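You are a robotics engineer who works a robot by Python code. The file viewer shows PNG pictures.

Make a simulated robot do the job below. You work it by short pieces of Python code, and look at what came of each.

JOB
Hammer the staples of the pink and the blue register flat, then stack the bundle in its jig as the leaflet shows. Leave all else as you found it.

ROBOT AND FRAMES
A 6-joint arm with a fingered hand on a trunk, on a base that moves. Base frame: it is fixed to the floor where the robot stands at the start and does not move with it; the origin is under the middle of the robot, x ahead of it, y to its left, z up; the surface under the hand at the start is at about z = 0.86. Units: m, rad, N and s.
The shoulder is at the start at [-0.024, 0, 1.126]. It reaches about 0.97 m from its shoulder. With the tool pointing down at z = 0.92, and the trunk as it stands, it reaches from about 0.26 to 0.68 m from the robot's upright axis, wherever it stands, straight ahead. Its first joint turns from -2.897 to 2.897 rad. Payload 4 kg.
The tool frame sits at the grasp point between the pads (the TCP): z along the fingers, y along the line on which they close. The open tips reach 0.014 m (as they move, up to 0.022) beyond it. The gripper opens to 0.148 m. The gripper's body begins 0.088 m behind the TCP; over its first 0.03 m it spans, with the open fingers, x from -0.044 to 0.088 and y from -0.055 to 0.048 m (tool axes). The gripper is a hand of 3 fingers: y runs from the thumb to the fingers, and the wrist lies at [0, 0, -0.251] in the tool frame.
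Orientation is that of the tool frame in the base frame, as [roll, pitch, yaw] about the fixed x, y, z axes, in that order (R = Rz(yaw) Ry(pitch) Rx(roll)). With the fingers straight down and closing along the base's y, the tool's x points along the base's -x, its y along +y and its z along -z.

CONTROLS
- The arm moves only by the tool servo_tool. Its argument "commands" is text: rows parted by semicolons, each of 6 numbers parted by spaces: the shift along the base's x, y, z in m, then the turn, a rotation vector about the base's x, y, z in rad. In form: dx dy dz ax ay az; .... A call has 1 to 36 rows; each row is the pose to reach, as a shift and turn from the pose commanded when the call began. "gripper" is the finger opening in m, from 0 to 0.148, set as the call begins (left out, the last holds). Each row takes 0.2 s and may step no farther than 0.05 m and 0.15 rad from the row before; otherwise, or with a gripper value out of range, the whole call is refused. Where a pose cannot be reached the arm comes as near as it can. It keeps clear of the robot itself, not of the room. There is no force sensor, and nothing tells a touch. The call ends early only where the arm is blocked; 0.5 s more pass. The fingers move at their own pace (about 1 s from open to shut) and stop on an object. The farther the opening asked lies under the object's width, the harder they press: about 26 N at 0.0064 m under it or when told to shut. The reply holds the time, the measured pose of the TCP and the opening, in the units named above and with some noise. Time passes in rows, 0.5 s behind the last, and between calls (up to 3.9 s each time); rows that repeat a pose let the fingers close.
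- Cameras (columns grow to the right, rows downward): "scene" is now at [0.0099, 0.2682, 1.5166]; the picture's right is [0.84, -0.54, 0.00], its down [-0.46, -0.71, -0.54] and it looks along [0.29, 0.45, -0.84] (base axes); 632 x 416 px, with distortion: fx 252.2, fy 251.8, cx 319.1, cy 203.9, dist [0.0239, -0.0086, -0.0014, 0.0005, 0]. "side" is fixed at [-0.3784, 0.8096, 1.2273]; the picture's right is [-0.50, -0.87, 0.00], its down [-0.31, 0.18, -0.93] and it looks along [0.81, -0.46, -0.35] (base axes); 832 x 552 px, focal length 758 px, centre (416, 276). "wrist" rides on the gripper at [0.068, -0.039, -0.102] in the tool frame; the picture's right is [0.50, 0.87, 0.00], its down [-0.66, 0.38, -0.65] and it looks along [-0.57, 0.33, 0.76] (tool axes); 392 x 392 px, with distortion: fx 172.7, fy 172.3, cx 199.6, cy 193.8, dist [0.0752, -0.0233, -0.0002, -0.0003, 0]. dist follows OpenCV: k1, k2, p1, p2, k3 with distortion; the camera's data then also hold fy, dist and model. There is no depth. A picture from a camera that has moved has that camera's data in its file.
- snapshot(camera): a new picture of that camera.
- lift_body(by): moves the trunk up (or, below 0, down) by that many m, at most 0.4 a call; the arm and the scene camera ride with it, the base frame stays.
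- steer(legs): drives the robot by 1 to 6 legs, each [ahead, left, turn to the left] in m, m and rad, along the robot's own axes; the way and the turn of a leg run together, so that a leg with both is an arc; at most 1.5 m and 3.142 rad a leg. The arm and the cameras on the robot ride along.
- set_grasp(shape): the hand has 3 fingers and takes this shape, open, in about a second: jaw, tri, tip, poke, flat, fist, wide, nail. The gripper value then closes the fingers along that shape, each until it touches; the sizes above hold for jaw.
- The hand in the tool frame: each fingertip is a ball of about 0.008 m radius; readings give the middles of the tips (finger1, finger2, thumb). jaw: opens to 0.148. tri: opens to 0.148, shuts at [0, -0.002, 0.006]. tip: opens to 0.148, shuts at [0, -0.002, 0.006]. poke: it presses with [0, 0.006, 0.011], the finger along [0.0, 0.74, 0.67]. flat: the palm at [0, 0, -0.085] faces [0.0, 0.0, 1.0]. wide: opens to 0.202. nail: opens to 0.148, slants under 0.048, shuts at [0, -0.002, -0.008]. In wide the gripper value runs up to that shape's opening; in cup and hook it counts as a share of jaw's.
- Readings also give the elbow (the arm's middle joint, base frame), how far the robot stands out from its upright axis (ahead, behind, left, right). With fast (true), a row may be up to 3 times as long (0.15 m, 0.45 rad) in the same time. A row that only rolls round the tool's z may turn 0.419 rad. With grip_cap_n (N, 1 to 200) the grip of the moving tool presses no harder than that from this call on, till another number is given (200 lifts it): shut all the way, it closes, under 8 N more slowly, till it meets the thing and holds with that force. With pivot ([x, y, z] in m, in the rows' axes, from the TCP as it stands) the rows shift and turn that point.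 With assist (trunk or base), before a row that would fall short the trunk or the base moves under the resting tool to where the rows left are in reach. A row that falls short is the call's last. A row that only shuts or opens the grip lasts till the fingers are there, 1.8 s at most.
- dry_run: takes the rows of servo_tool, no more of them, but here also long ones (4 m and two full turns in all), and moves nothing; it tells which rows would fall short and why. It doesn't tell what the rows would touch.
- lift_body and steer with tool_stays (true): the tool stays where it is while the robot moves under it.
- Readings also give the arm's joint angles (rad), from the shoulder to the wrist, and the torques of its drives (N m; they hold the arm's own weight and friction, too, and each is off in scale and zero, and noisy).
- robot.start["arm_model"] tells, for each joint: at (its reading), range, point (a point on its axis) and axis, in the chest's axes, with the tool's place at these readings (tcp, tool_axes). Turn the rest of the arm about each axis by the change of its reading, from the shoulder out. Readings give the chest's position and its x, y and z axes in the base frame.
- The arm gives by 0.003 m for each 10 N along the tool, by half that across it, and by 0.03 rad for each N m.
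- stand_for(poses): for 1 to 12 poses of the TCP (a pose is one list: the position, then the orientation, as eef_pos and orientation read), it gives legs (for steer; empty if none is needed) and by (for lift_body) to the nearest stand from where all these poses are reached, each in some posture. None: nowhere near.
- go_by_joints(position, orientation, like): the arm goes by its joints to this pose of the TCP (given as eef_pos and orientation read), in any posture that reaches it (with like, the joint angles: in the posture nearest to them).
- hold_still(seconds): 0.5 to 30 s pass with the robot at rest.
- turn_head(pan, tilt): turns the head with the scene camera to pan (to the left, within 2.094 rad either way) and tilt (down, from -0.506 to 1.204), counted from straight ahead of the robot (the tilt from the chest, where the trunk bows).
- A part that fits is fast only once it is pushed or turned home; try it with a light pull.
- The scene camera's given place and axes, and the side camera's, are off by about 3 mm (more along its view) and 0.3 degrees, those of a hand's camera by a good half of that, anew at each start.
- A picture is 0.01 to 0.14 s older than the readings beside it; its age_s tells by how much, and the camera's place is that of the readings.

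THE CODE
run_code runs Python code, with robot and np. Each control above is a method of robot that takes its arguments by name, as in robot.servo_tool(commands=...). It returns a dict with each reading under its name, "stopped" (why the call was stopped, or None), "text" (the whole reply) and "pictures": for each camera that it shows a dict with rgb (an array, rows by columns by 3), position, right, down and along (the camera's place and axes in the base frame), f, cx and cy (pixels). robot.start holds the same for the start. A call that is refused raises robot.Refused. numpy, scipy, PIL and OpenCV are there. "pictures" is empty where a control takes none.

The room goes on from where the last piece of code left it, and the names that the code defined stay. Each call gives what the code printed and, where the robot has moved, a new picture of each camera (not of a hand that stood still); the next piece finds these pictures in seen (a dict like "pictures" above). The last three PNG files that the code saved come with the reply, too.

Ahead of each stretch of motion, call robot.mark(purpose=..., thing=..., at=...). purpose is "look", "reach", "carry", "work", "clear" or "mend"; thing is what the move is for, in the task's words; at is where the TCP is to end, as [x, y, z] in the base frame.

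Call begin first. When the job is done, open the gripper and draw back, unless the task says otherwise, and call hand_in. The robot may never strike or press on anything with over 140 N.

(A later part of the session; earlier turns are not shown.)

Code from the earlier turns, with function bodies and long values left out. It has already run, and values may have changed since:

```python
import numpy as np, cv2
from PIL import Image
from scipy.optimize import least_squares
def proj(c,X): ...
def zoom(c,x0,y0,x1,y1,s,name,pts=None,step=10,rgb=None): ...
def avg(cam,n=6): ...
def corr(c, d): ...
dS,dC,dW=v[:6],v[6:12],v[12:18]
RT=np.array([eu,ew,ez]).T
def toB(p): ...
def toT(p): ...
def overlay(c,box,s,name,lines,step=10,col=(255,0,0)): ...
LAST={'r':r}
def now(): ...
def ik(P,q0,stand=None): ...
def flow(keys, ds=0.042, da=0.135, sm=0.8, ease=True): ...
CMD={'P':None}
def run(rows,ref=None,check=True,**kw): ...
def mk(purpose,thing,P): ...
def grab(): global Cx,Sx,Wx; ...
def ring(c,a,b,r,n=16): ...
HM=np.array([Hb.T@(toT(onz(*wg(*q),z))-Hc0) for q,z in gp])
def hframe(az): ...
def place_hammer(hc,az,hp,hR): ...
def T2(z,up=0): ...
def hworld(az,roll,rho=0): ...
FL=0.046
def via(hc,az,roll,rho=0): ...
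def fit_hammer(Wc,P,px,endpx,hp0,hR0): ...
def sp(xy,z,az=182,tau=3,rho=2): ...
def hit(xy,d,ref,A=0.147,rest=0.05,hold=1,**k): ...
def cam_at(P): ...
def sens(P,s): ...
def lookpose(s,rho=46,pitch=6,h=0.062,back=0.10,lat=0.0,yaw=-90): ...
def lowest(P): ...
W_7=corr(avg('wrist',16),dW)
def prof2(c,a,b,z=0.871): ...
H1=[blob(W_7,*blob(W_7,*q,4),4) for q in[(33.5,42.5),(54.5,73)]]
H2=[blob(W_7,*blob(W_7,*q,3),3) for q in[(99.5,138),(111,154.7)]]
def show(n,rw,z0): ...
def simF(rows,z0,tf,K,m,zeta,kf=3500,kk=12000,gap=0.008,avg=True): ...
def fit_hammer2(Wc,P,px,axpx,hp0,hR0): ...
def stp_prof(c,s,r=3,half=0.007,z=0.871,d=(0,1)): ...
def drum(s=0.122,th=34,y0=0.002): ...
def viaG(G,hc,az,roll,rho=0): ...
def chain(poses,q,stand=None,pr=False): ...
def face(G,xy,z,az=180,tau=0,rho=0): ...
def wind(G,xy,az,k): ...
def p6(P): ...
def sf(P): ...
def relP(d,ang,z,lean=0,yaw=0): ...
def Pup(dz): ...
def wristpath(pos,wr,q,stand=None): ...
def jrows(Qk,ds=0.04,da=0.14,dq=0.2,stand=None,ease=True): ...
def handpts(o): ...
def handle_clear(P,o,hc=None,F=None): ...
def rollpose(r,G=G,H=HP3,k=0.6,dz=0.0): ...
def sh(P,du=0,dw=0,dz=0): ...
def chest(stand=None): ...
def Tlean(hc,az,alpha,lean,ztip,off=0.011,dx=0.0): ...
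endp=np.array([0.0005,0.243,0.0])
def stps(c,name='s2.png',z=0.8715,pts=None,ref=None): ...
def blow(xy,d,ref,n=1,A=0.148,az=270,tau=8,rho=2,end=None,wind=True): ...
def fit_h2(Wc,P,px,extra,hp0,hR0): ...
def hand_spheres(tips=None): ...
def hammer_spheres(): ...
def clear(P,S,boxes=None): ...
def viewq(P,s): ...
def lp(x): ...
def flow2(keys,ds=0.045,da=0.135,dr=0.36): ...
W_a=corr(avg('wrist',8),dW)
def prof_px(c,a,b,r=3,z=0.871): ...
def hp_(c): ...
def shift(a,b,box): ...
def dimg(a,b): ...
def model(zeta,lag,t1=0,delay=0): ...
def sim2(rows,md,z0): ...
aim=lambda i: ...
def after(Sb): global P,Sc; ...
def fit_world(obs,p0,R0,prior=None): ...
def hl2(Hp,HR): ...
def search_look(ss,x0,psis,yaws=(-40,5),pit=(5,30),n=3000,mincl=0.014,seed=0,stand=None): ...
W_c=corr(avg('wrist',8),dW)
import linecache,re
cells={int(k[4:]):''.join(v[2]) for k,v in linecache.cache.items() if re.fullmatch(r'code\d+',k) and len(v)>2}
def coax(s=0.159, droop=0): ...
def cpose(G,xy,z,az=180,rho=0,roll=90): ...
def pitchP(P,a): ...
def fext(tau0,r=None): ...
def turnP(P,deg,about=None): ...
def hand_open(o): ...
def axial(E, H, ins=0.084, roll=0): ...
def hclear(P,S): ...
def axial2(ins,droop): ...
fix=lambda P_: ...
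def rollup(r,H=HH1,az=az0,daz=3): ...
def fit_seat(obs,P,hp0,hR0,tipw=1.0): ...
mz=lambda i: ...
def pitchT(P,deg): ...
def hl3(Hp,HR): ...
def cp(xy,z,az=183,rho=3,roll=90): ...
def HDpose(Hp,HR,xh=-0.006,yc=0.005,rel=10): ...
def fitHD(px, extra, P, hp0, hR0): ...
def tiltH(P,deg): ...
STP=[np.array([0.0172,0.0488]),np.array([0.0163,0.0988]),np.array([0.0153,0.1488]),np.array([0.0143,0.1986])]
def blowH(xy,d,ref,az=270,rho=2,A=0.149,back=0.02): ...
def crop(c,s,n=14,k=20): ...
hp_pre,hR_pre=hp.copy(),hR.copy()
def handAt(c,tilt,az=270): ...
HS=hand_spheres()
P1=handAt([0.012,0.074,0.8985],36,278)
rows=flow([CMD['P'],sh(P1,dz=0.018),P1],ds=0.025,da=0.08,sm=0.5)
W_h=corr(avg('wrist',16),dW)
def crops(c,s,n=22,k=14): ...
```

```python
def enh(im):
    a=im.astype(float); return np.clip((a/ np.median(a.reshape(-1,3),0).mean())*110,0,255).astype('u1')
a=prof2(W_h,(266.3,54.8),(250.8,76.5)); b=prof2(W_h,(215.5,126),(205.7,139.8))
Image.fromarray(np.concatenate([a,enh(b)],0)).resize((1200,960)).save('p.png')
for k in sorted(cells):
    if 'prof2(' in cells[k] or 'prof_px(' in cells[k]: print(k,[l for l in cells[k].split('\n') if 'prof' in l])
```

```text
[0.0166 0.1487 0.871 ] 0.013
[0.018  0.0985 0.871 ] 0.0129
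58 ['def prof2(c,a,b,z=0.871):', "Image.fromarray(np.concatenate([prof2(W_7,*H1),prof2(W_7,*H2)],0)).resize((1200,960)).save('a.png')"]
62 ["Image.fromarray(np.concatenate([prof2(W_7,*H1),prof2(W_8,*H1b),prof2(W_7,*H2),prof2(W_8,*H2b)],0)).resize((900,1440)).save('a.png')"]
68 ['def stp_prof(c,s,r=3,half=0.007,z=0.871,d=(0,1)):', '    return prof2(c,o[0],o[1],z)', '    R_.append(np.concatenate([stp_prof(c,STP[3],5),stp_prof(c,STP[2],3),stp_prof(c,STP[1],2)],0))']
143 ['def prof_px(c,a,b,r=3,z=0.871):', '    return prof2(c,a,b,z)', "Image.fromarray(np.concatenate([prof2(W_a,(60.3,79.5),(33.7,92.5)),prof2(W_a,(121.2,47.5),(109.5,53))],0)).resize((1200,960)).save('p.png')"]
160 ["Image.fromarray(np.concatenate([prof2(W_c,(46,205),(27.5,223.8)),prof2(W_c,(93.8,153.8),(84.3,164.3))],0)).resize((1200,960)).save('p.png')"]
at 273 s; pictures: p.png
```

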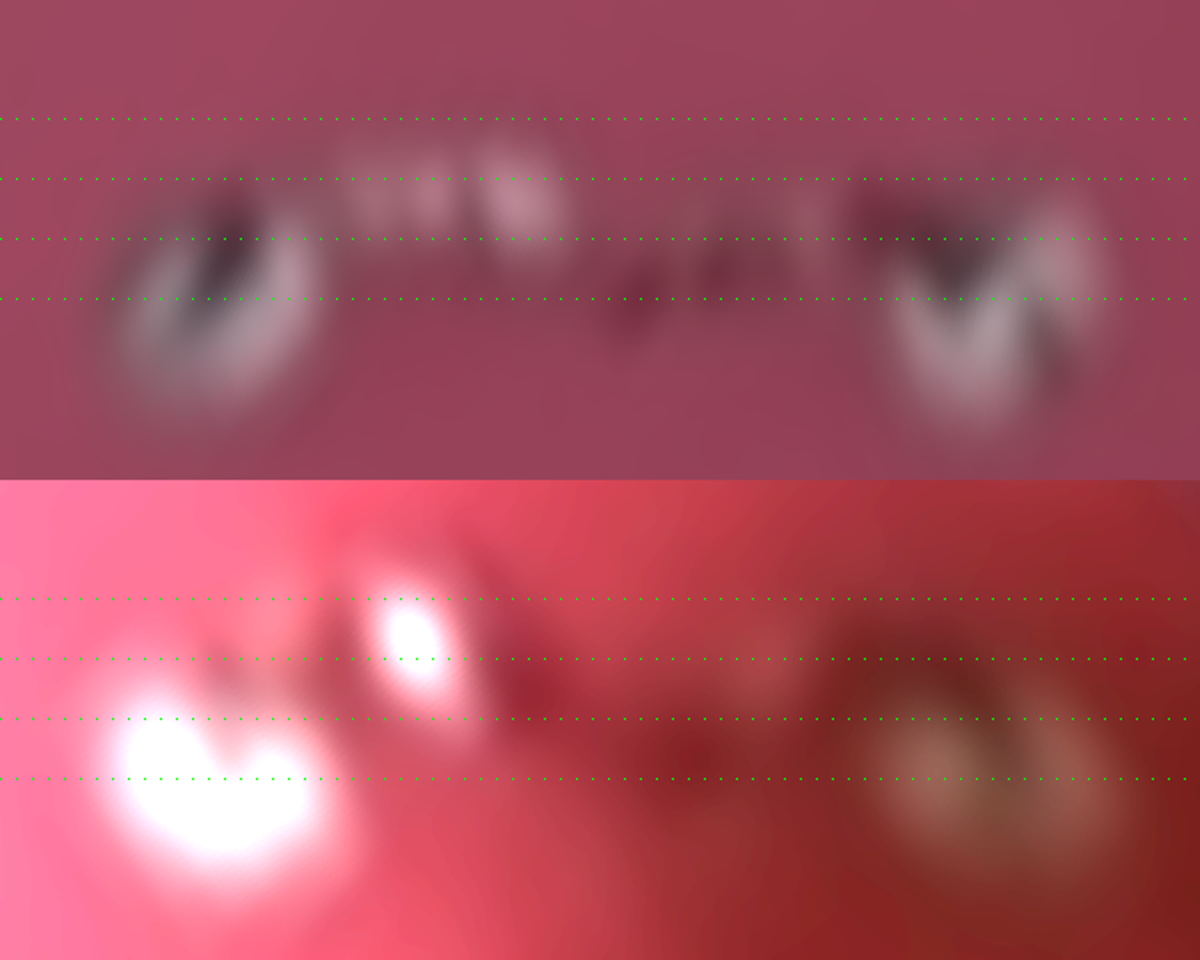

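```python
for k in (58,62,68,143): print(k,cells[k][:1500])
A=[prof2(W_7,*H1),prof2(W_7,*H2),prof2(W_a,(60.3,79.5),(33.7,92.5)),prof2(W_a,(121.2,47.5),(109.5,53)),prof2(W_c,(46,205),(27.5,223.8)),prof2(W_c,(93.8,153.8),(84.3,164.3)),prof2(W_h,(266.3,54.8),(250.8,76.5)),enh(prof2(W_h,(215.5,126),(205.7,139.8)))]
Image.fromarray(np.concatenate([np.concatenate(A[i:i+2],1) for i in range(0,8,2)],0)).save('p.png')
for c in (W_7,W_a,W_c,W_h): print(toT(c['position']).round(3))
```

```text
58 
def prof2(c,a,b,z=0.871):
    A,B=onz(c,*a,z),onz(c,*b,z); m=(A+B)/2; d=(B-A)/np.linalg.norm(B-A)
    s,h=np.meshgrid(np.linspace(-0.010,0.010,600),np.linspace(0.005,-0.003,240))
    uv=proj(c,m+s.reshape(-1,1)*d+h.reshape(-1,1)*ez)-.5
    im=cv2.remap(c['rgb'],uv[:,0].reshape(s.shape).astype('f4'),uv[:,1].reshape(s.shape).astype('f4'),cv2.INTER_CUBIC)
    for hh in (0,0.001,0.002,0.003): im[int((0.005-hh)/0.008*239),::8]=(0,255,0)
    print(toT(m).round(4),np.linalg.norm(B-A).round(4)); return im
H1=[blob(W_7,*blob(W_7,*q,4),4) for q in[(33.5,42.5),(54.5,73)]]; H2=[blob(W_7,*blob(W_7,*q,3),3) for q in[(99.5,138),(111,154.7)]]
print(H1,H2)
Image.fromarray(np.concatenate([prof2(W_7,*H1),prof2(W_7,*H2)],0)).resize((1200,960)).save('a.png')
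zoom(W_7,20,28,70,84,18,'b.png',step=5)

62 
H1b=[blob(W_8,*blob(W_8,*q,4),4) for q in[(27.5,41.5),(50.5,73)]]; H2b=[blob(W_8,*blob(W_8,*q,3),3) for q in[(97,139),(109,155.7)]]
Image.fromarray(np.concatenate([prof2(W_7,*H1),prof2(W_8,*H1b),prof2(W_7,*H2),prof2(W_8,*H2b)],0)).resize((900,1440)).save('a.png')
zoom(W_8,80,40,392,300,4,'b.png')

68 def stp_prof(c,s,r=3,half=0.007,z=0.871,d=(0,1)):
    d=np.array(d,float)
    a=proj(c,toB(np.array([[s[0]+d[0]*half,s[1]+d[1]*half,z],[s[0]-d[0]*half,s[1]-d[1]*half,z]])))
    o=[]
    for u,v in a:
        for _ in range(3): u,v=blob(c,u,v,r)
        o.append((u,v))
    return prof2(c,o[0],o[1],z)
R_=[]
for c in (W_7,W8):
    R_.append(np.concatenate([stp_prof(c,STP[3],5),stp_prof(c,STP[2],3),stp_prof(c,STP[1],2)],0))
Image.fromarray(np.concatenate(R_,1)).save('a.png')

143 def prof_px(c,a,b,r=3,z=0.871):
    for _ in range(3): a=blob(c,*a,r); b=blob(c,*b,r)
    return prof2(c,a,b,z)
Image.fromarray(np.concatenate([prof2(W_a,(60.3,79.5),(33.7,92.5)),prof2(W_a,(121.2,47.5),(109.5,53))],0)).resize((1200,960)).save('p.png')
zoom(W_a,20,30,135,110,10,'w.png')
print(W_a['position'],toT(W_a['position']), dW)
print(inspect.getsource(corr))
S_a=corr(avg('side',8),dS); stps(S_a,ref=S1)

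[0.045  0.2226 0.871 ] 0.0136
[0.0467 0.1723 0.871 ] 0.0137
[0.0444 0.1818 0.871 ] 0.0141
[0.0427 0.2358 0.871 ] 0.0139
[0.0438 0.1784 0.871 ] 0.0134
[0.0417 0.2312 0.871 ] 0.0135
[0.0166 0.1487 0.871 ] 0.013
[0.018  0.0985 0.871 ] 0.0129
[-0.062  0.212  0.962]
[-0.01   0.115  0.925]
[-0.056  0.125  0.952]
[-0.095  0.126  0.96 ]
at 273 s; pictures: p.png
```

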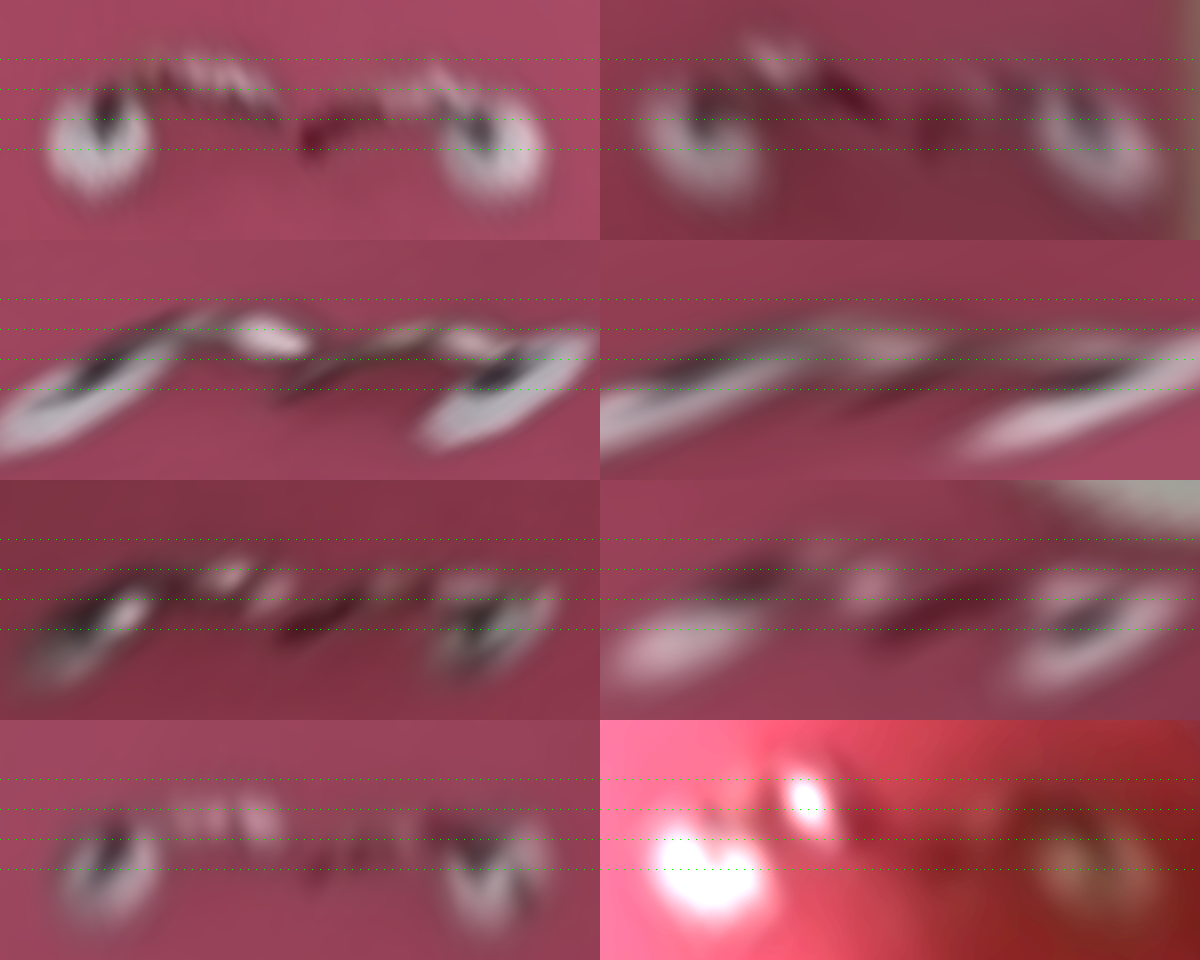

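```python
cells={int(k[4:]):''.join(v[2]) for k,v in linecache.cache.items() if re.fullmatch(r'code\d+',k) and len(v)>2}
Hp=toB([0.026,0.076,0.918]); HR=hworld(280,90,-5.7)
print((RT.T@HR).round(3), toT(Hp+HR@endp))
overlay(Wx,(160,110,350,290),6,'w.png',hl3(Hp,HR)); overlay(Sx,(490,180,580,275),12,'s.png',hl3(Hp,HR)); overlay(Cx,(350,180,420,250),14,'c.png',hl3(Hp,HR))
```

```text
[[-0.098  0.98   0.174]
 [-0.017  0.173 -0.985]
 [-0.995 -0.099  0.   ]] [0.26407614 0.11797925 0.89336777]
at 273 s; pictures: w.png, s.png, c.png
```

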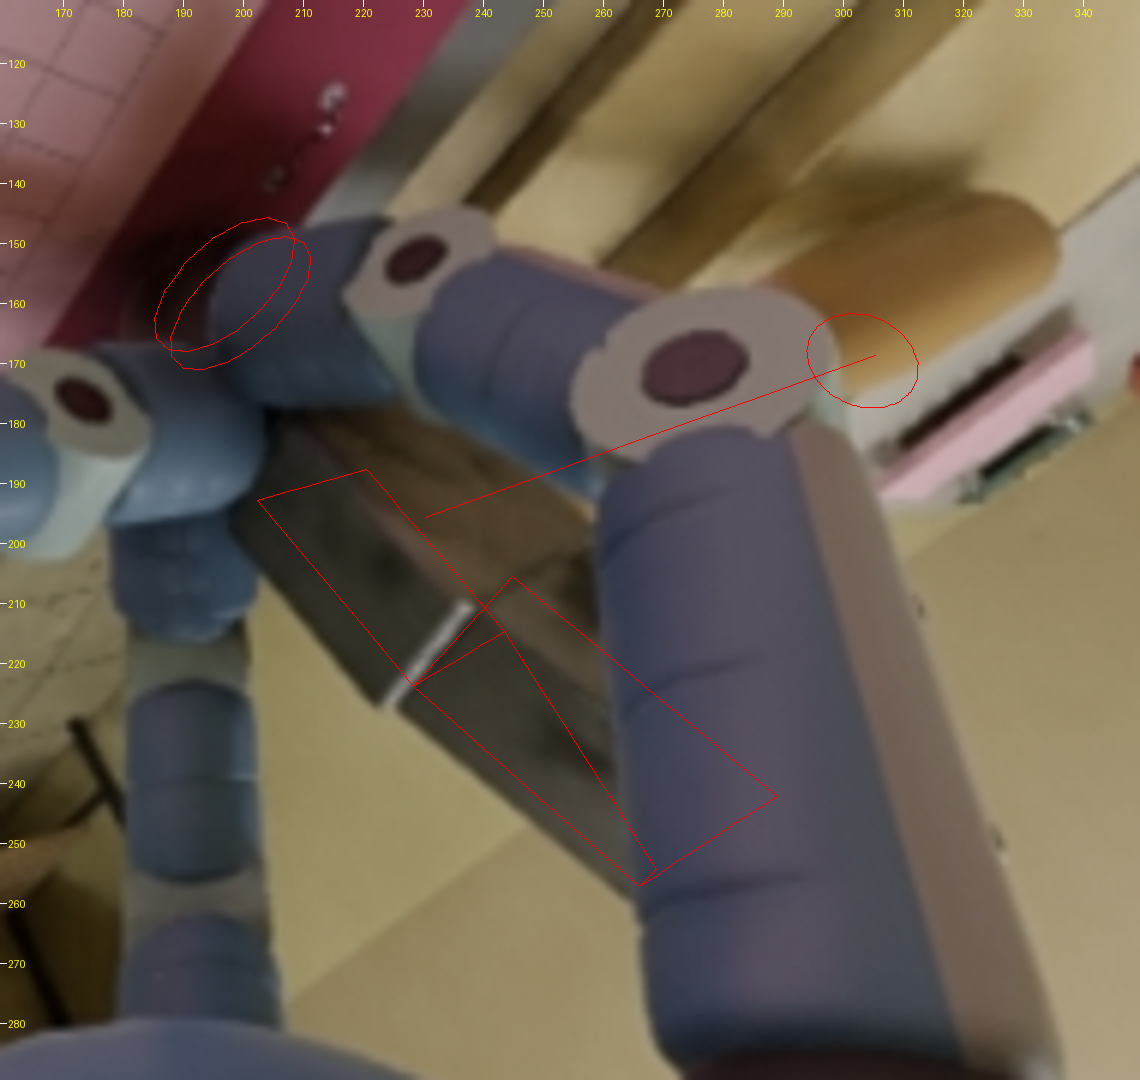

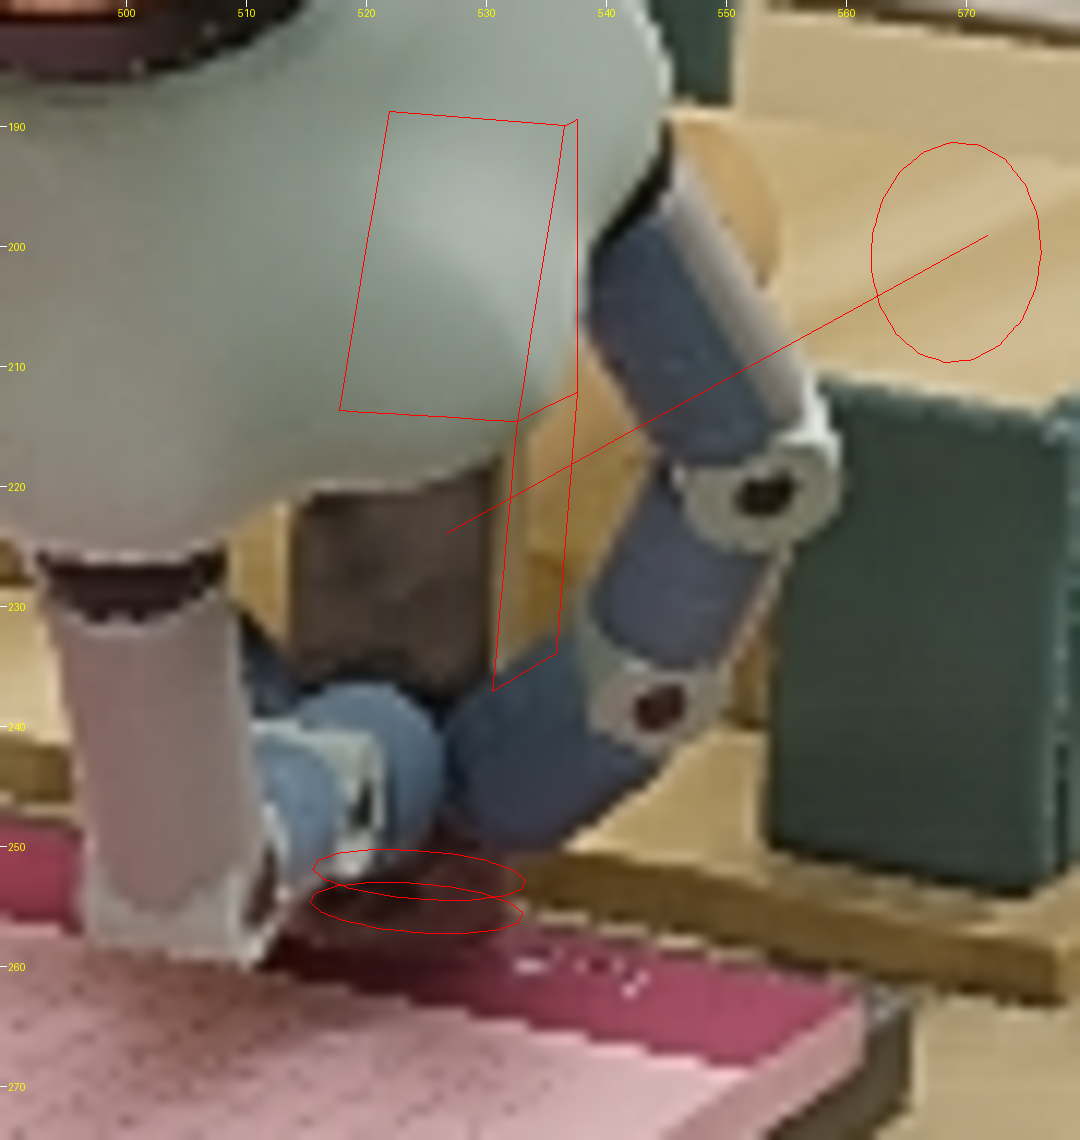

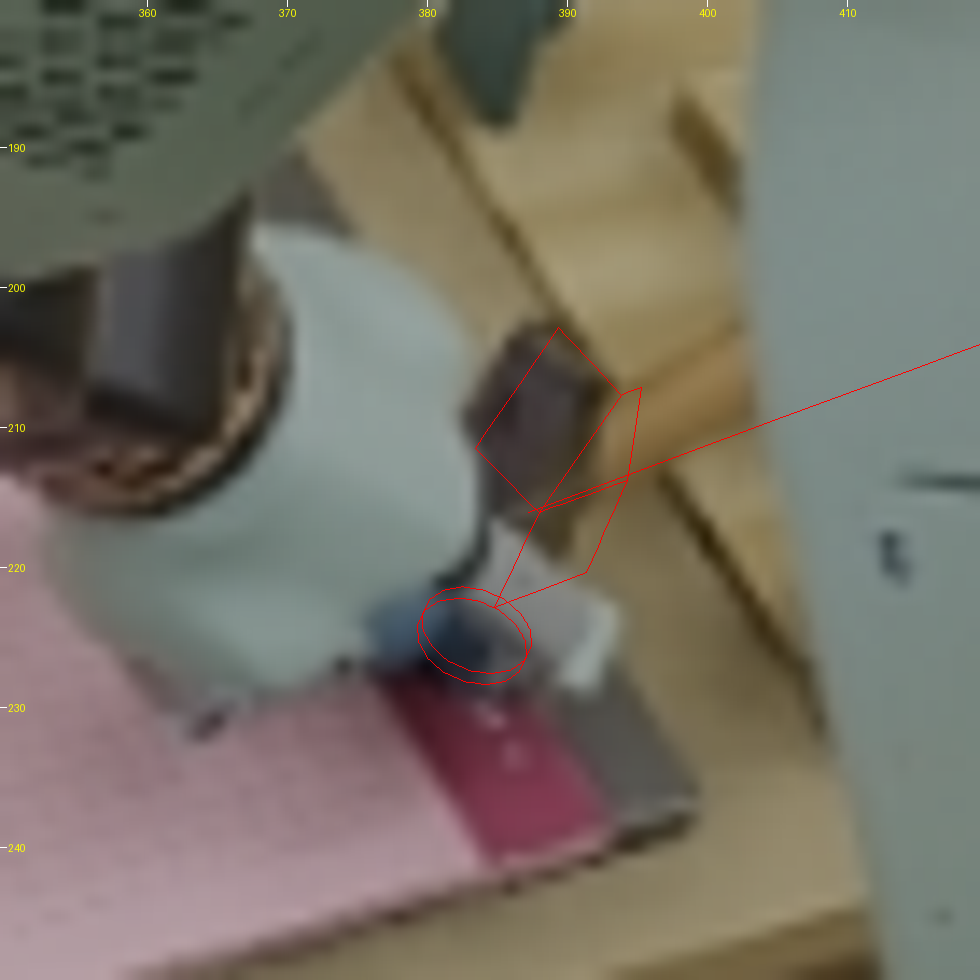

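```python
def standing(u,w,az,tilt=5.7,z0=0.871):
    HR=hworld(az,90,-tilt); f=toB([u,w,z0+0.0125*np.sin(np.radians(abs(tilt)))]); return f-HR[:,0]*FL,HR
def fit_stand(obs,x0):
    def f(x):
        Hp,HR=standing(*x); return np.concatenate([w*(proj(cc,Hp+HR@np.array(m))[0]-np.array(q)) for cc,m,q,w in obs])
    o=least_squares(f,x0,x_scale=[.001,.001,1]); return o.x,o.fun.round(1)
obs=[(Wx,HM[0],(223.5,227.5),1),(Wx,HM[7],(238,210),1),(Wx,HM[3],(197.5,196),1),(Wx,endp,(329,150),.7),(Sx,HM[3],(530,237),1),(Sx,mz(3),(513.5,236),1),(Sx,endp,(547,197),.7)]
xs,res=fit_stand(obs,[0.02,0.075,288]); print(xs,res)
Hp,HR=standing(*xs)
overlay(Wx,(160,110,350,290),6,'w.png',hl3(Hp,HR)); overlay(Sx,(490,180,580,275),12,'s.png',hl3(Hp,HR))
P=now(); print([(HR.T@(P[0]+P[1]@np.array(t)-Hp)).round(4) for t in LAST['r']['fingertips']])
```

```text
[1.44401494e-02 7.42570554e-02 2.89895059e+02] [ 0.7 -1.1 -0.8 -0.9  0.1 -1.  -2.5 -0.2  0.7  1.7  2.   1.5 -2.1  1.8]
[array([ 0.0184, -0.0135, -0.0145]), array([ 0.0188, -0.0162,  0.0143]), array([ 0.0161, -0.0212, -0.0014])]
at 273 s; pictures: w.png, s.png
```

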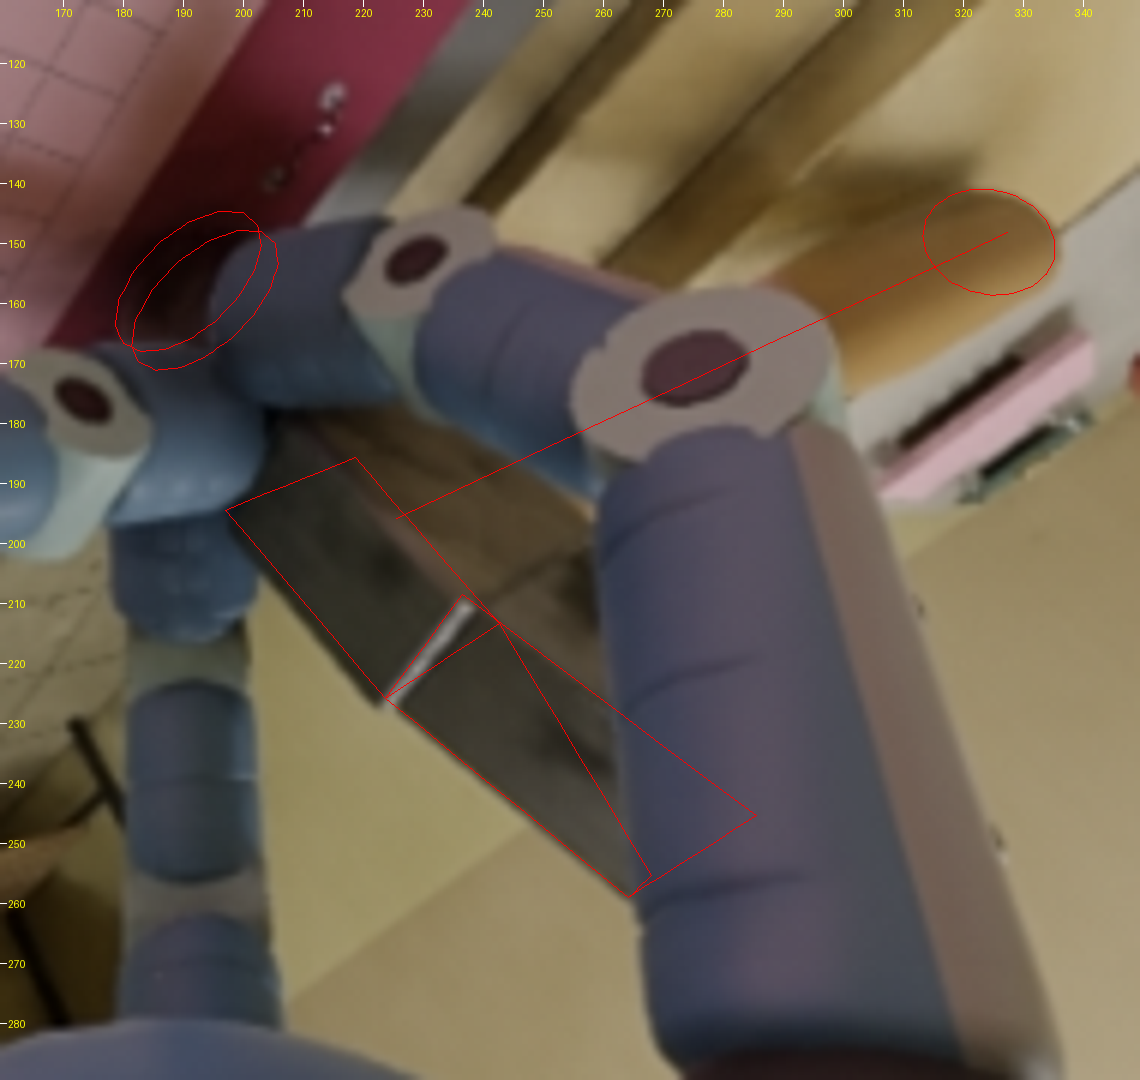

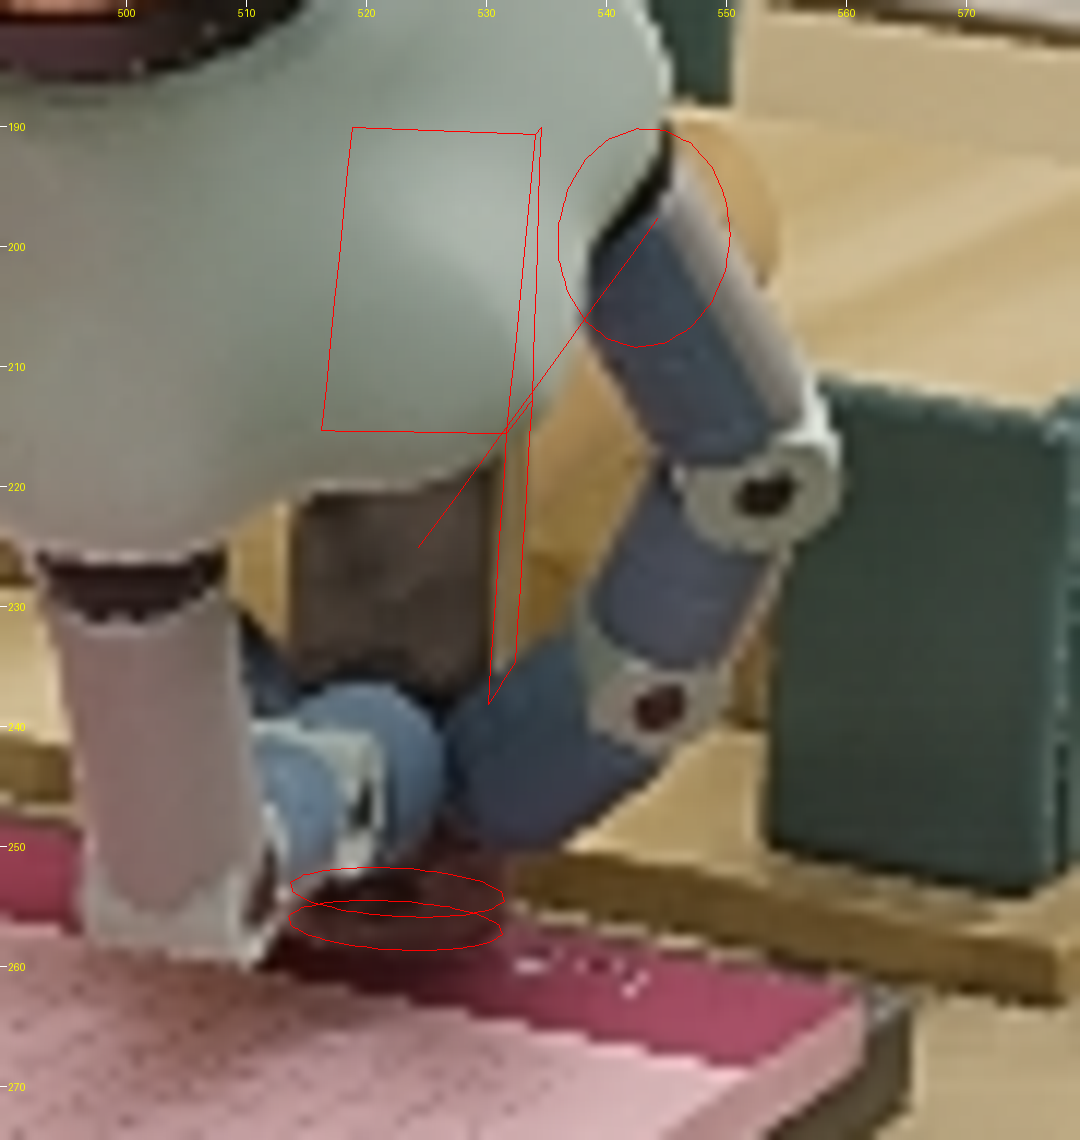

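```python
def seatH(rel=38,xf=-0.027,yt=-0.021):
    a=np.radians(rel); x=np.array([0,-np.sin(a),np.cos(a)]); y=np.array([0,np.cos(a),np.sin(a)]); R=np.array([x,y,np.cross(x,y)]).T
    f=np.array([0,0.0105,0.004]); t=np.array([0,yt,0.004])
    # finger pivot at hammer x=xf, thumb centre at hammer y=-0.0215
    p=x*(f@x-xf)+y*(t@y+0.0215)
    return p,R
hpS,hRS=seatH(); print(hpS.round(4),hRS.round(3),hp_pre,hR_pre.round(3))
print([(hRS.T@(np.array(t)-hpS)).round(4) for t in ([0.02,0.0105,0.004],[0,-0.021,0.004])])
def gripH(xs):
    Hp,HR=standing(*xs); R=HR@hRS.T; return Hp-R@hpS,R
G=gripH([0.0144,0.0743,289.3]); print(toT(G[0]).round(4),ik(G,np.array(LAST['r']['joint angles'])),clear(G,hand_open(0.055)))
for s,az in ((STP[0],298),(STP[1],283),(STP[2],270),(STP[3],265)):
    G_=gripH([s[0],s[1],az]); print(ik(G_,np.array(LAST['r']['joint angles']))[0].round(2),ik(sh(G_,dz=0.25),np.array(LAST['r']['joint angles']))[0].round(2))
P0_=CMD['P']
rows=[P0_]+flow([P0_,G],ds=0.02,da=0.08,sm=0); print(len(rows))
mk('reach','hammer',G)
r=run(rows,P0_,gripper=0.055)
grab()
overlay(Wx,(120,70,350,290),5,'w.png',hl3(Hp,HR)); overlay(Sx,(470,150,600,275),9,'s.png',hl3(Hp,HR))
```

```text
[ 0.     -0.0087  0.0232] [[ 0.     0.    -1.   ]
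 [-0.616  0.788  0.   ]
 [ 0.788  0.616  0.   ]] [-0.00159429  0.00236775  0.00980027] [[-0.02  -0.007 -1.   ]
 [-0.626  0.78   0.007]
 [ 0.779  0.626 -0.02 ]]
[array([-0.027 ,  0.0033, -0.02  ]), array([-0.0076, -0.0215,  0.    ])]
[0.014  0.0741 0.9423] (array([ 0.0334323 ,  0.37195372,  0.        ,  2.11711519, -1.09574485,
        0.5905116 ,  2.16243119]), np.float64(7.277620592814037e-07)) [(0.0378, 'pink', 12), (0.0468, 'plate', 12)]
[ 0.07  0.3   0.    2.26 -1.32  0.48  2.24] [ 0.07 -0.12  0.    1.95 -0.58  0.95  1.3 ]
[ 0.03  0.44  0.    1.98 -0.96  0.68  2.12] [ 0.03  0.09  0.    1.69 -0.6   1.15  1.55]
[ 0.01  0.59  0.    1.68 -0.75  0.89  2.09] [ 0.02  0.3   0.    1.37 -0.58  1.36  1.69]
[ 0.01  0.72  0.    1.4  -0.66  1.04  2.04] [ 0.01  0.5   0.    1.05 -0.56  1.52  1.7 ]
5
t 274.7 stopped None | TCP [0.0131 0.0725 0.9425] z [ 0.501  0.176 -0.847] y [0.799 0.283 0.531] | grip 0.0547 [[0.0304, 0.0185, 0.006], [-0.0302, 0.0184, 0.0053], [-0.0001, -0.0355, 0.0056]]
  base [-0.122 -0.365] 0.003 q [0.035, 0.363, 0.0, 2.122, -1.084, 0.59, 2.147] tau [0.31, -14.37, -0.62, -5.62, -0.2, 0.24, -0.04] chest z 1.1298
at 275 s; pictures: scene, wrist, side, w.png, s.png
```

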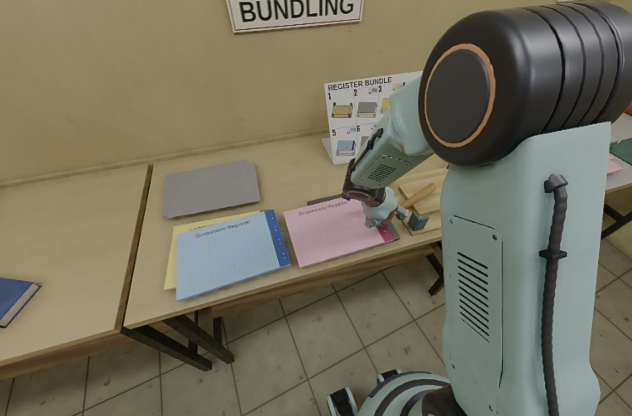

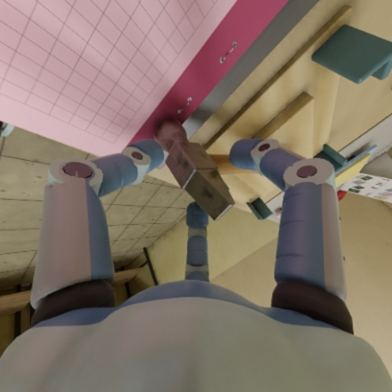

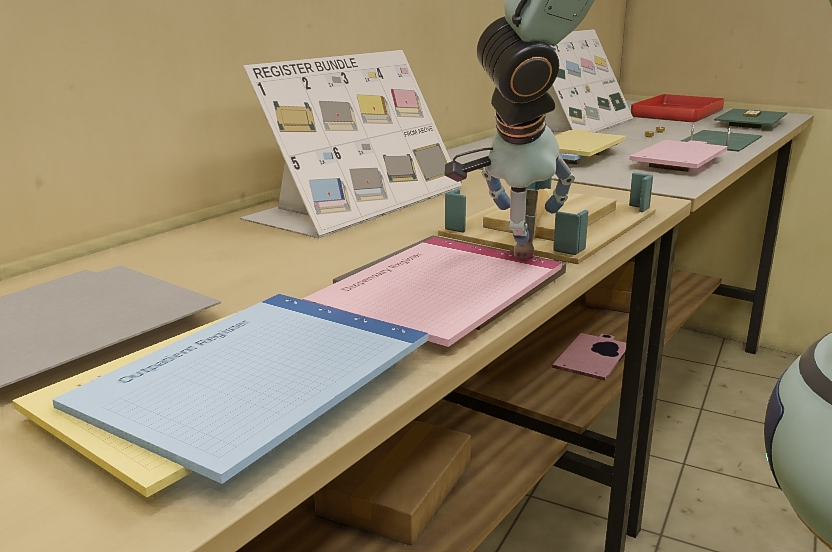

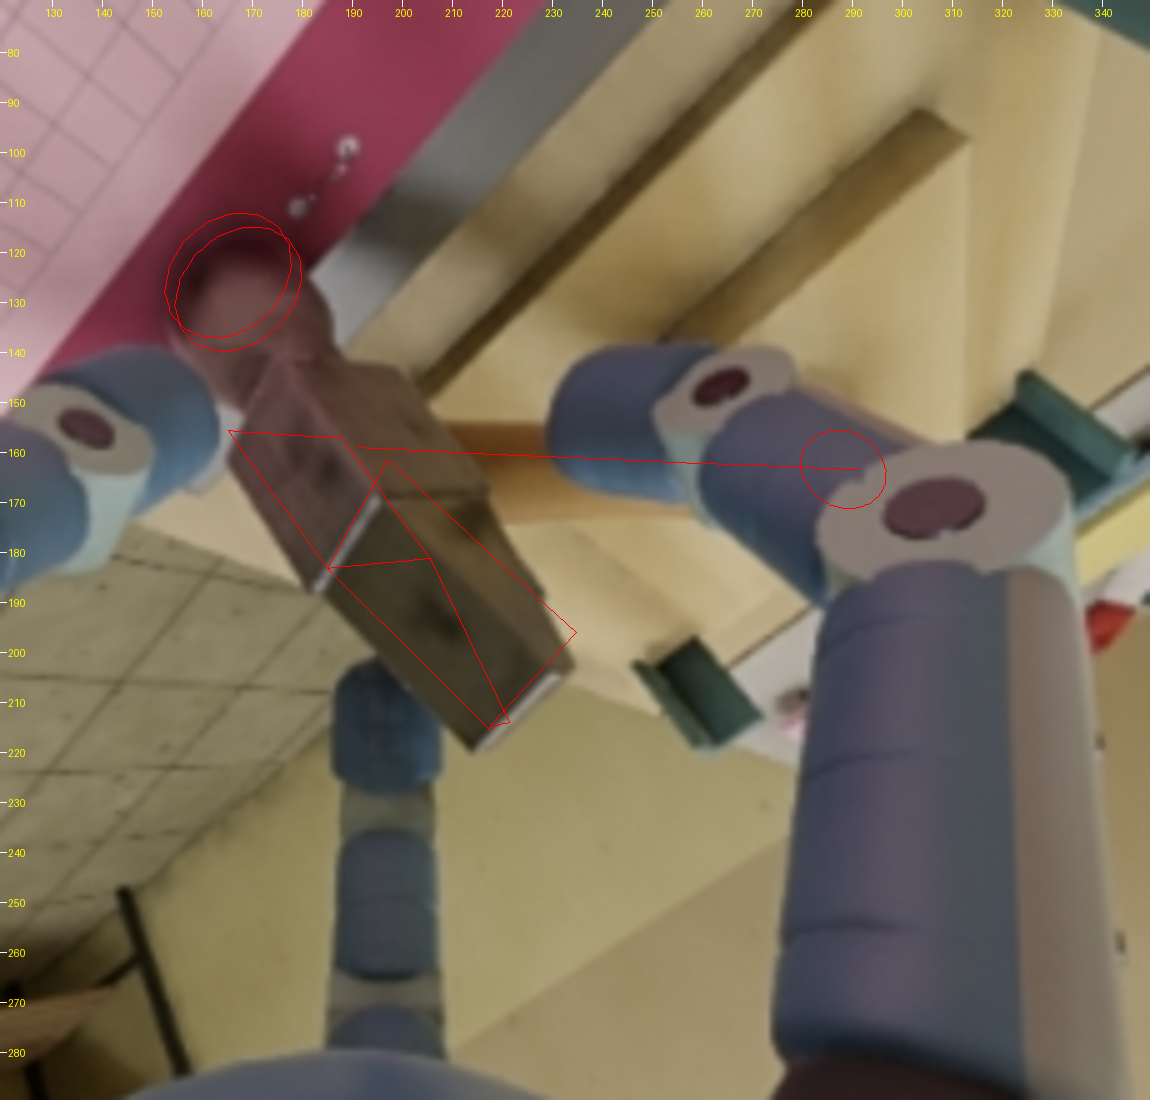

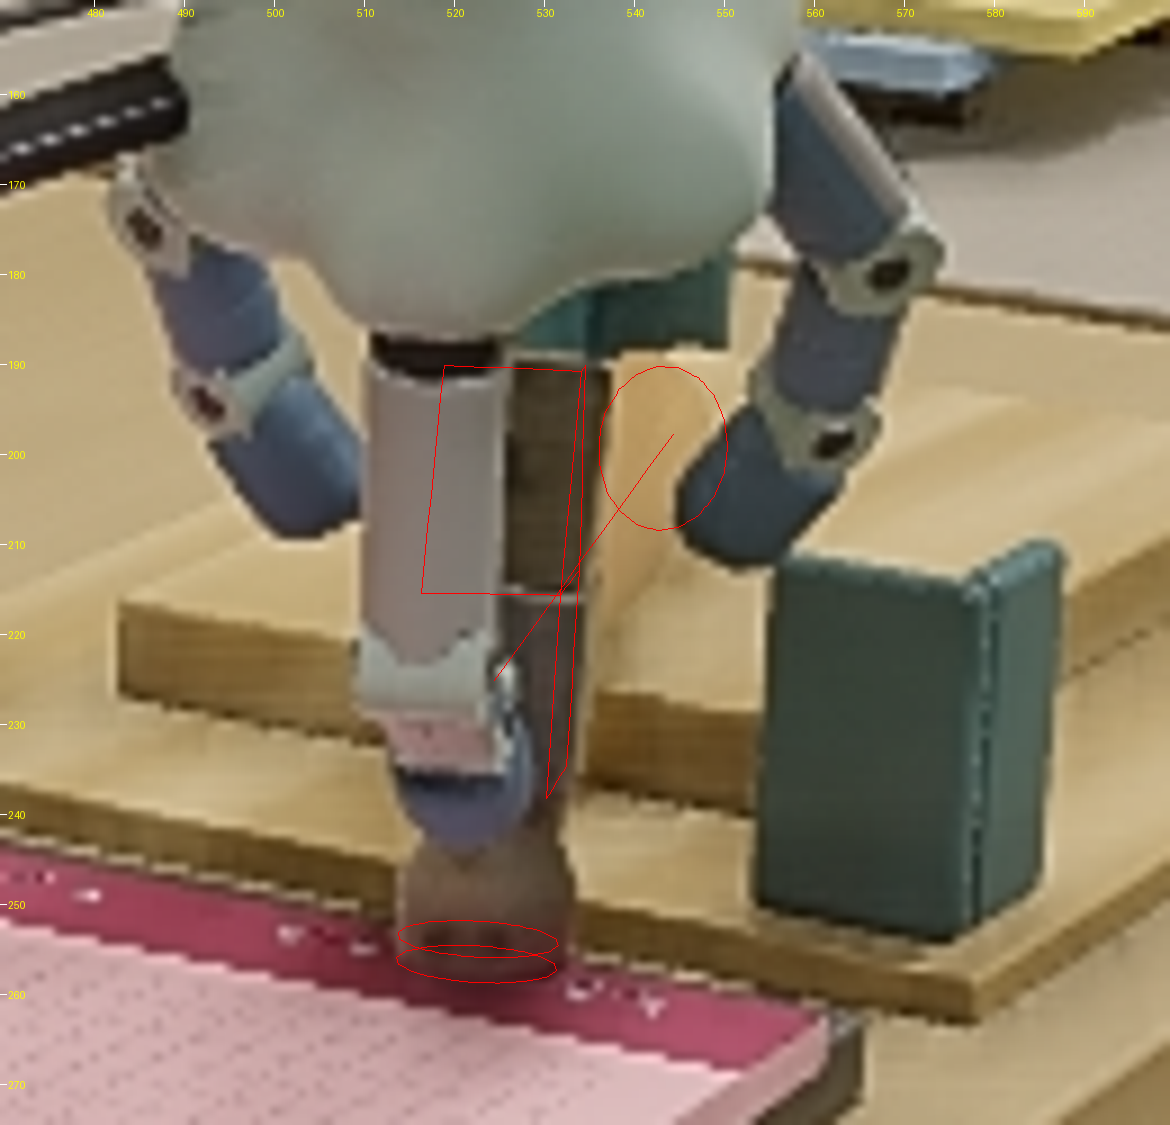

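```python
obs=[(Wx,HM[0],(182.5,188),1),(Wx,HM[7],(195.5,168),1),(Wx,HM[3],(165,160.5),1),(Wx,mz(3),(177.5,141.5),1),(Wx,mz(1),(217,167.5),1),(Wx,mz(2),(199.5,143),1),(Wx,HM[4],(214,220),1),(Wx,HM[6],(231,203),1),(Wx,mz(5),(234.5,202.5),1),
 (Sx,HM[0],(534,216),1),(Sx,HM[4],(537,189.5),1),(Sx,(FL,0,0),(523.4,256.5),.7),(Sx,endp,(546.5,197),.7)]
xs,res=fit_stand(obs,xs); print(xs,res)
Hp1,HR1,res=fit_world(obs,*standing(*xs)); print(toT(Hp1).round(4),(RT.T@HR1).round(3),res,toT(Hp1+FL*HR1[:,0]).round(4),toT(Hp1+HR1@endp).round(4))
Hp,HR=standing(*xs)
def hl4(Hp,HR):
    V=[HM[i] for i in range(6)]+[mz(i) for i in range(6)]
    L=[[toT(Hp+HR@V[i]) for i in l] for l in ((3,0,4,10,11,7,8,9,3),(0,6,7),(9,6,10))]
    for d in (0.046,0.034): L.append([toT(x) for x in ring(Hp+d*HR[:,0],HR[:,1],HR[:,2],0.0135)])
    L.append([toT(Hp+HR@np.array([0.0155*np.cos(t),0.237,0.012*np.sin(t)])) for t in np.linspace(0,6.29,20)]); return L
overlay(Wx,(140,100,260,230),9,'w.png',hl4(Hp1,HR1))
overlay(Cx,(360,165,450,245),12,'c.png',hl4(Hp1,HR1))
```

```text
[1.73799928e-02 6.98888941e-02 2.89855187e+02] [ 1.3  0.2 -0.1 -0.6 -0.3  0.5 -2.6 -1.   0.3  0.8 -1.8  0.8  1.  -0.6
  0.7 -1.7  1.6 -1.5  2.1  0.1  1.5  1.8  2.3  0.9  0.5  1.8]
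[0.0203 0.0723 0.9192] [[-0.083  0.937  0.339]
 [-0.005  0.34  -0.94 ]
 [-0.997 -0.08  -0.023]] [ 0.9  0.1 -0.  -0.6 -0.  -0.5 -1.9 -2.1  1.   1.2 -0.5  0.3 -0.   0.7
  0.3 -0.1  1.3  0.3  1.3 -0.2  1.2  1.4  1.1  0.3 -0.1 -0.6] [0.0165 0.0721 0.8733] [0.248  0.155  0.8993]
at 275 s; pictures: w.png, c.png
```

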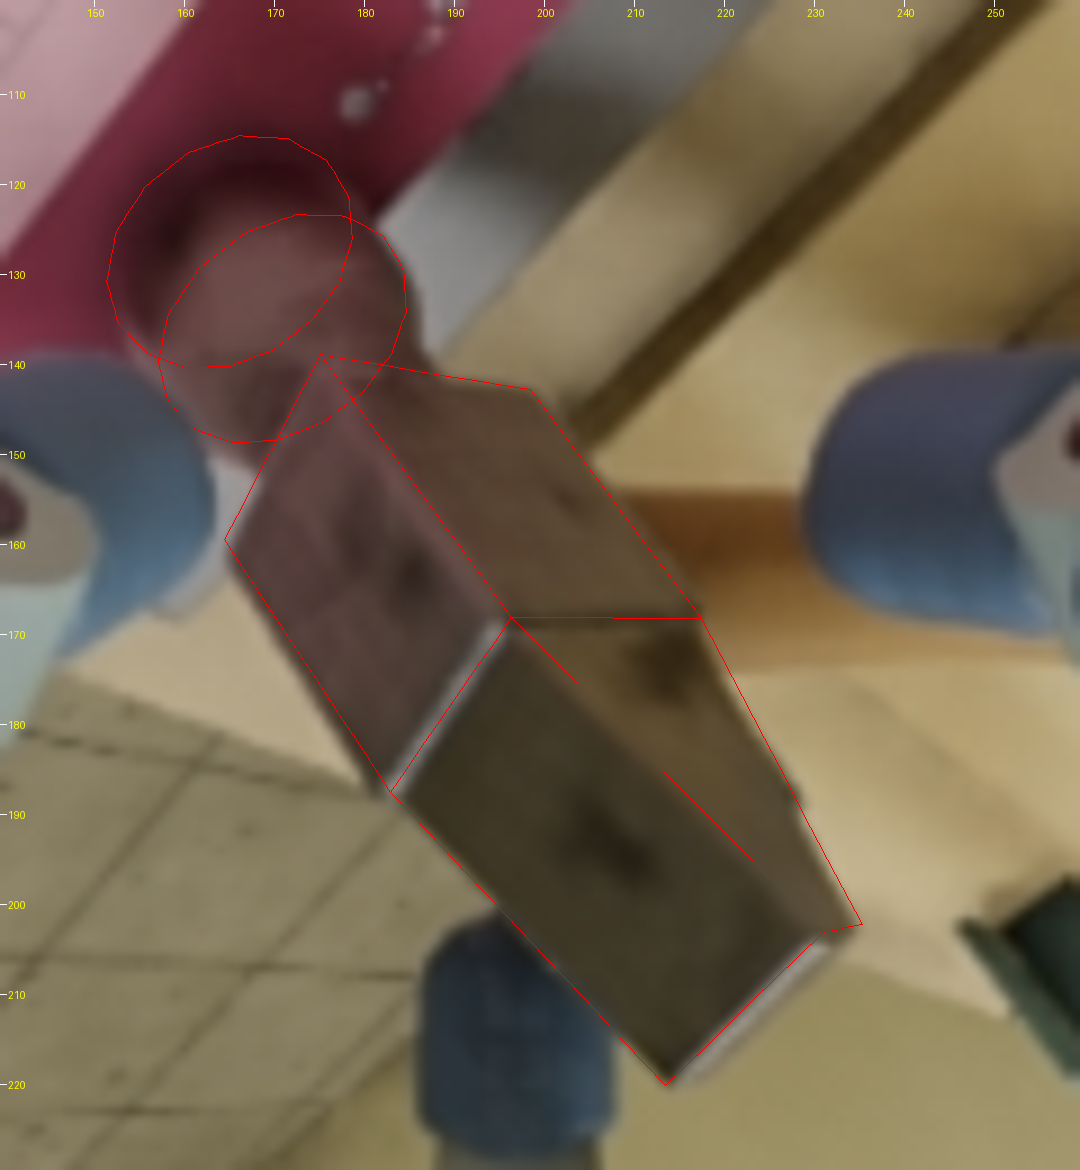

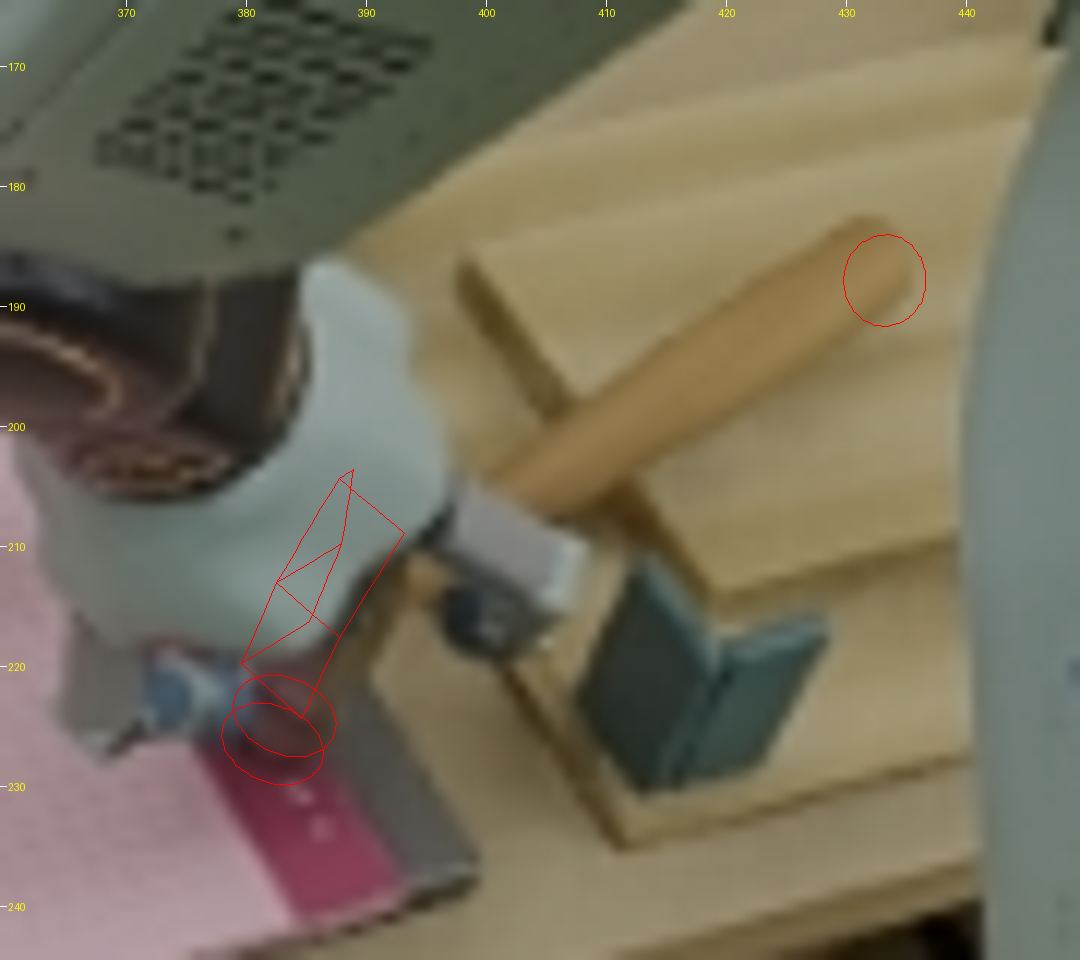

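```python
def standing(u,w,az,tilt=5.0,z0=0.871):
    HR=hworld(az,90,-tilt); f=toB([u,w,z0+0.0125*np.sin(np.radians(abs(tilt)))]); return f-HR[:,0]*FL,HR
hp,hR=hpS.copy(),hRS.copy()
off=RT.T@(CMD['P'][0]-now()[0]); print(off)
G=gripH([0.0165+off[0],0.0721+off[1],290])
r=run([G,G,G],CMD['P'],gripper=0.018)
grab(); W_cl=Wx
overlay(Wx,(120,90,300,250),6,'w0.png',hl4(now()[0]+now()[1]@hp,now()[1]@hR))
tips=np.array(r['fingertips'])
if abs(tips[0,0]-tips[1,0]-0.04)<0.005:
    Ph=cp(STP[2],0.90,274,2)
    rows=flow([G,cp([0.0165,0.075],0.885,289,-2),cp([0.016,0.11],0.90,282,1),Ph],ds=0.02,da=0.08,sm=0.5); print(len(rows))
    mk('carry','hammer to the staple of the pink register',Ph)
    r=run(rows,G)
    grab(); P=now(); L=hl4(P[0]+P[1]@hp,P[1]@hR)
    overlay(Wx,(120,90,300,250),6,'w.png',L); overlay(Sx,(430,110,590,270),7,'s.png',L)
```

```text
[ 0.00089564  0.00164993 -0.00017907]
t 275.8 stopped None | TCP [0.015  0.0704 0.9439] z [ 0.508  0.184 -0.842] y [0.792 0.285 0.54 ] | grip 0.0236 [[0.0159, 0.0067, 0.0039], [-0.0175, 0.0083, 0.0054], [0.0004, -0.0165, 0.0043]]
  base [-0.122 -0.365] 0.003 q [0.037, 0.36, 0.0, 2.131, -1.115, 0.588, 2.169] tau [1.52, -14.69, -0.26, -6.16, -0.4, 0.41, -0.08] chest z 1.1281
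at 276 s; pictures: scene, wrist, side, w0.png
```

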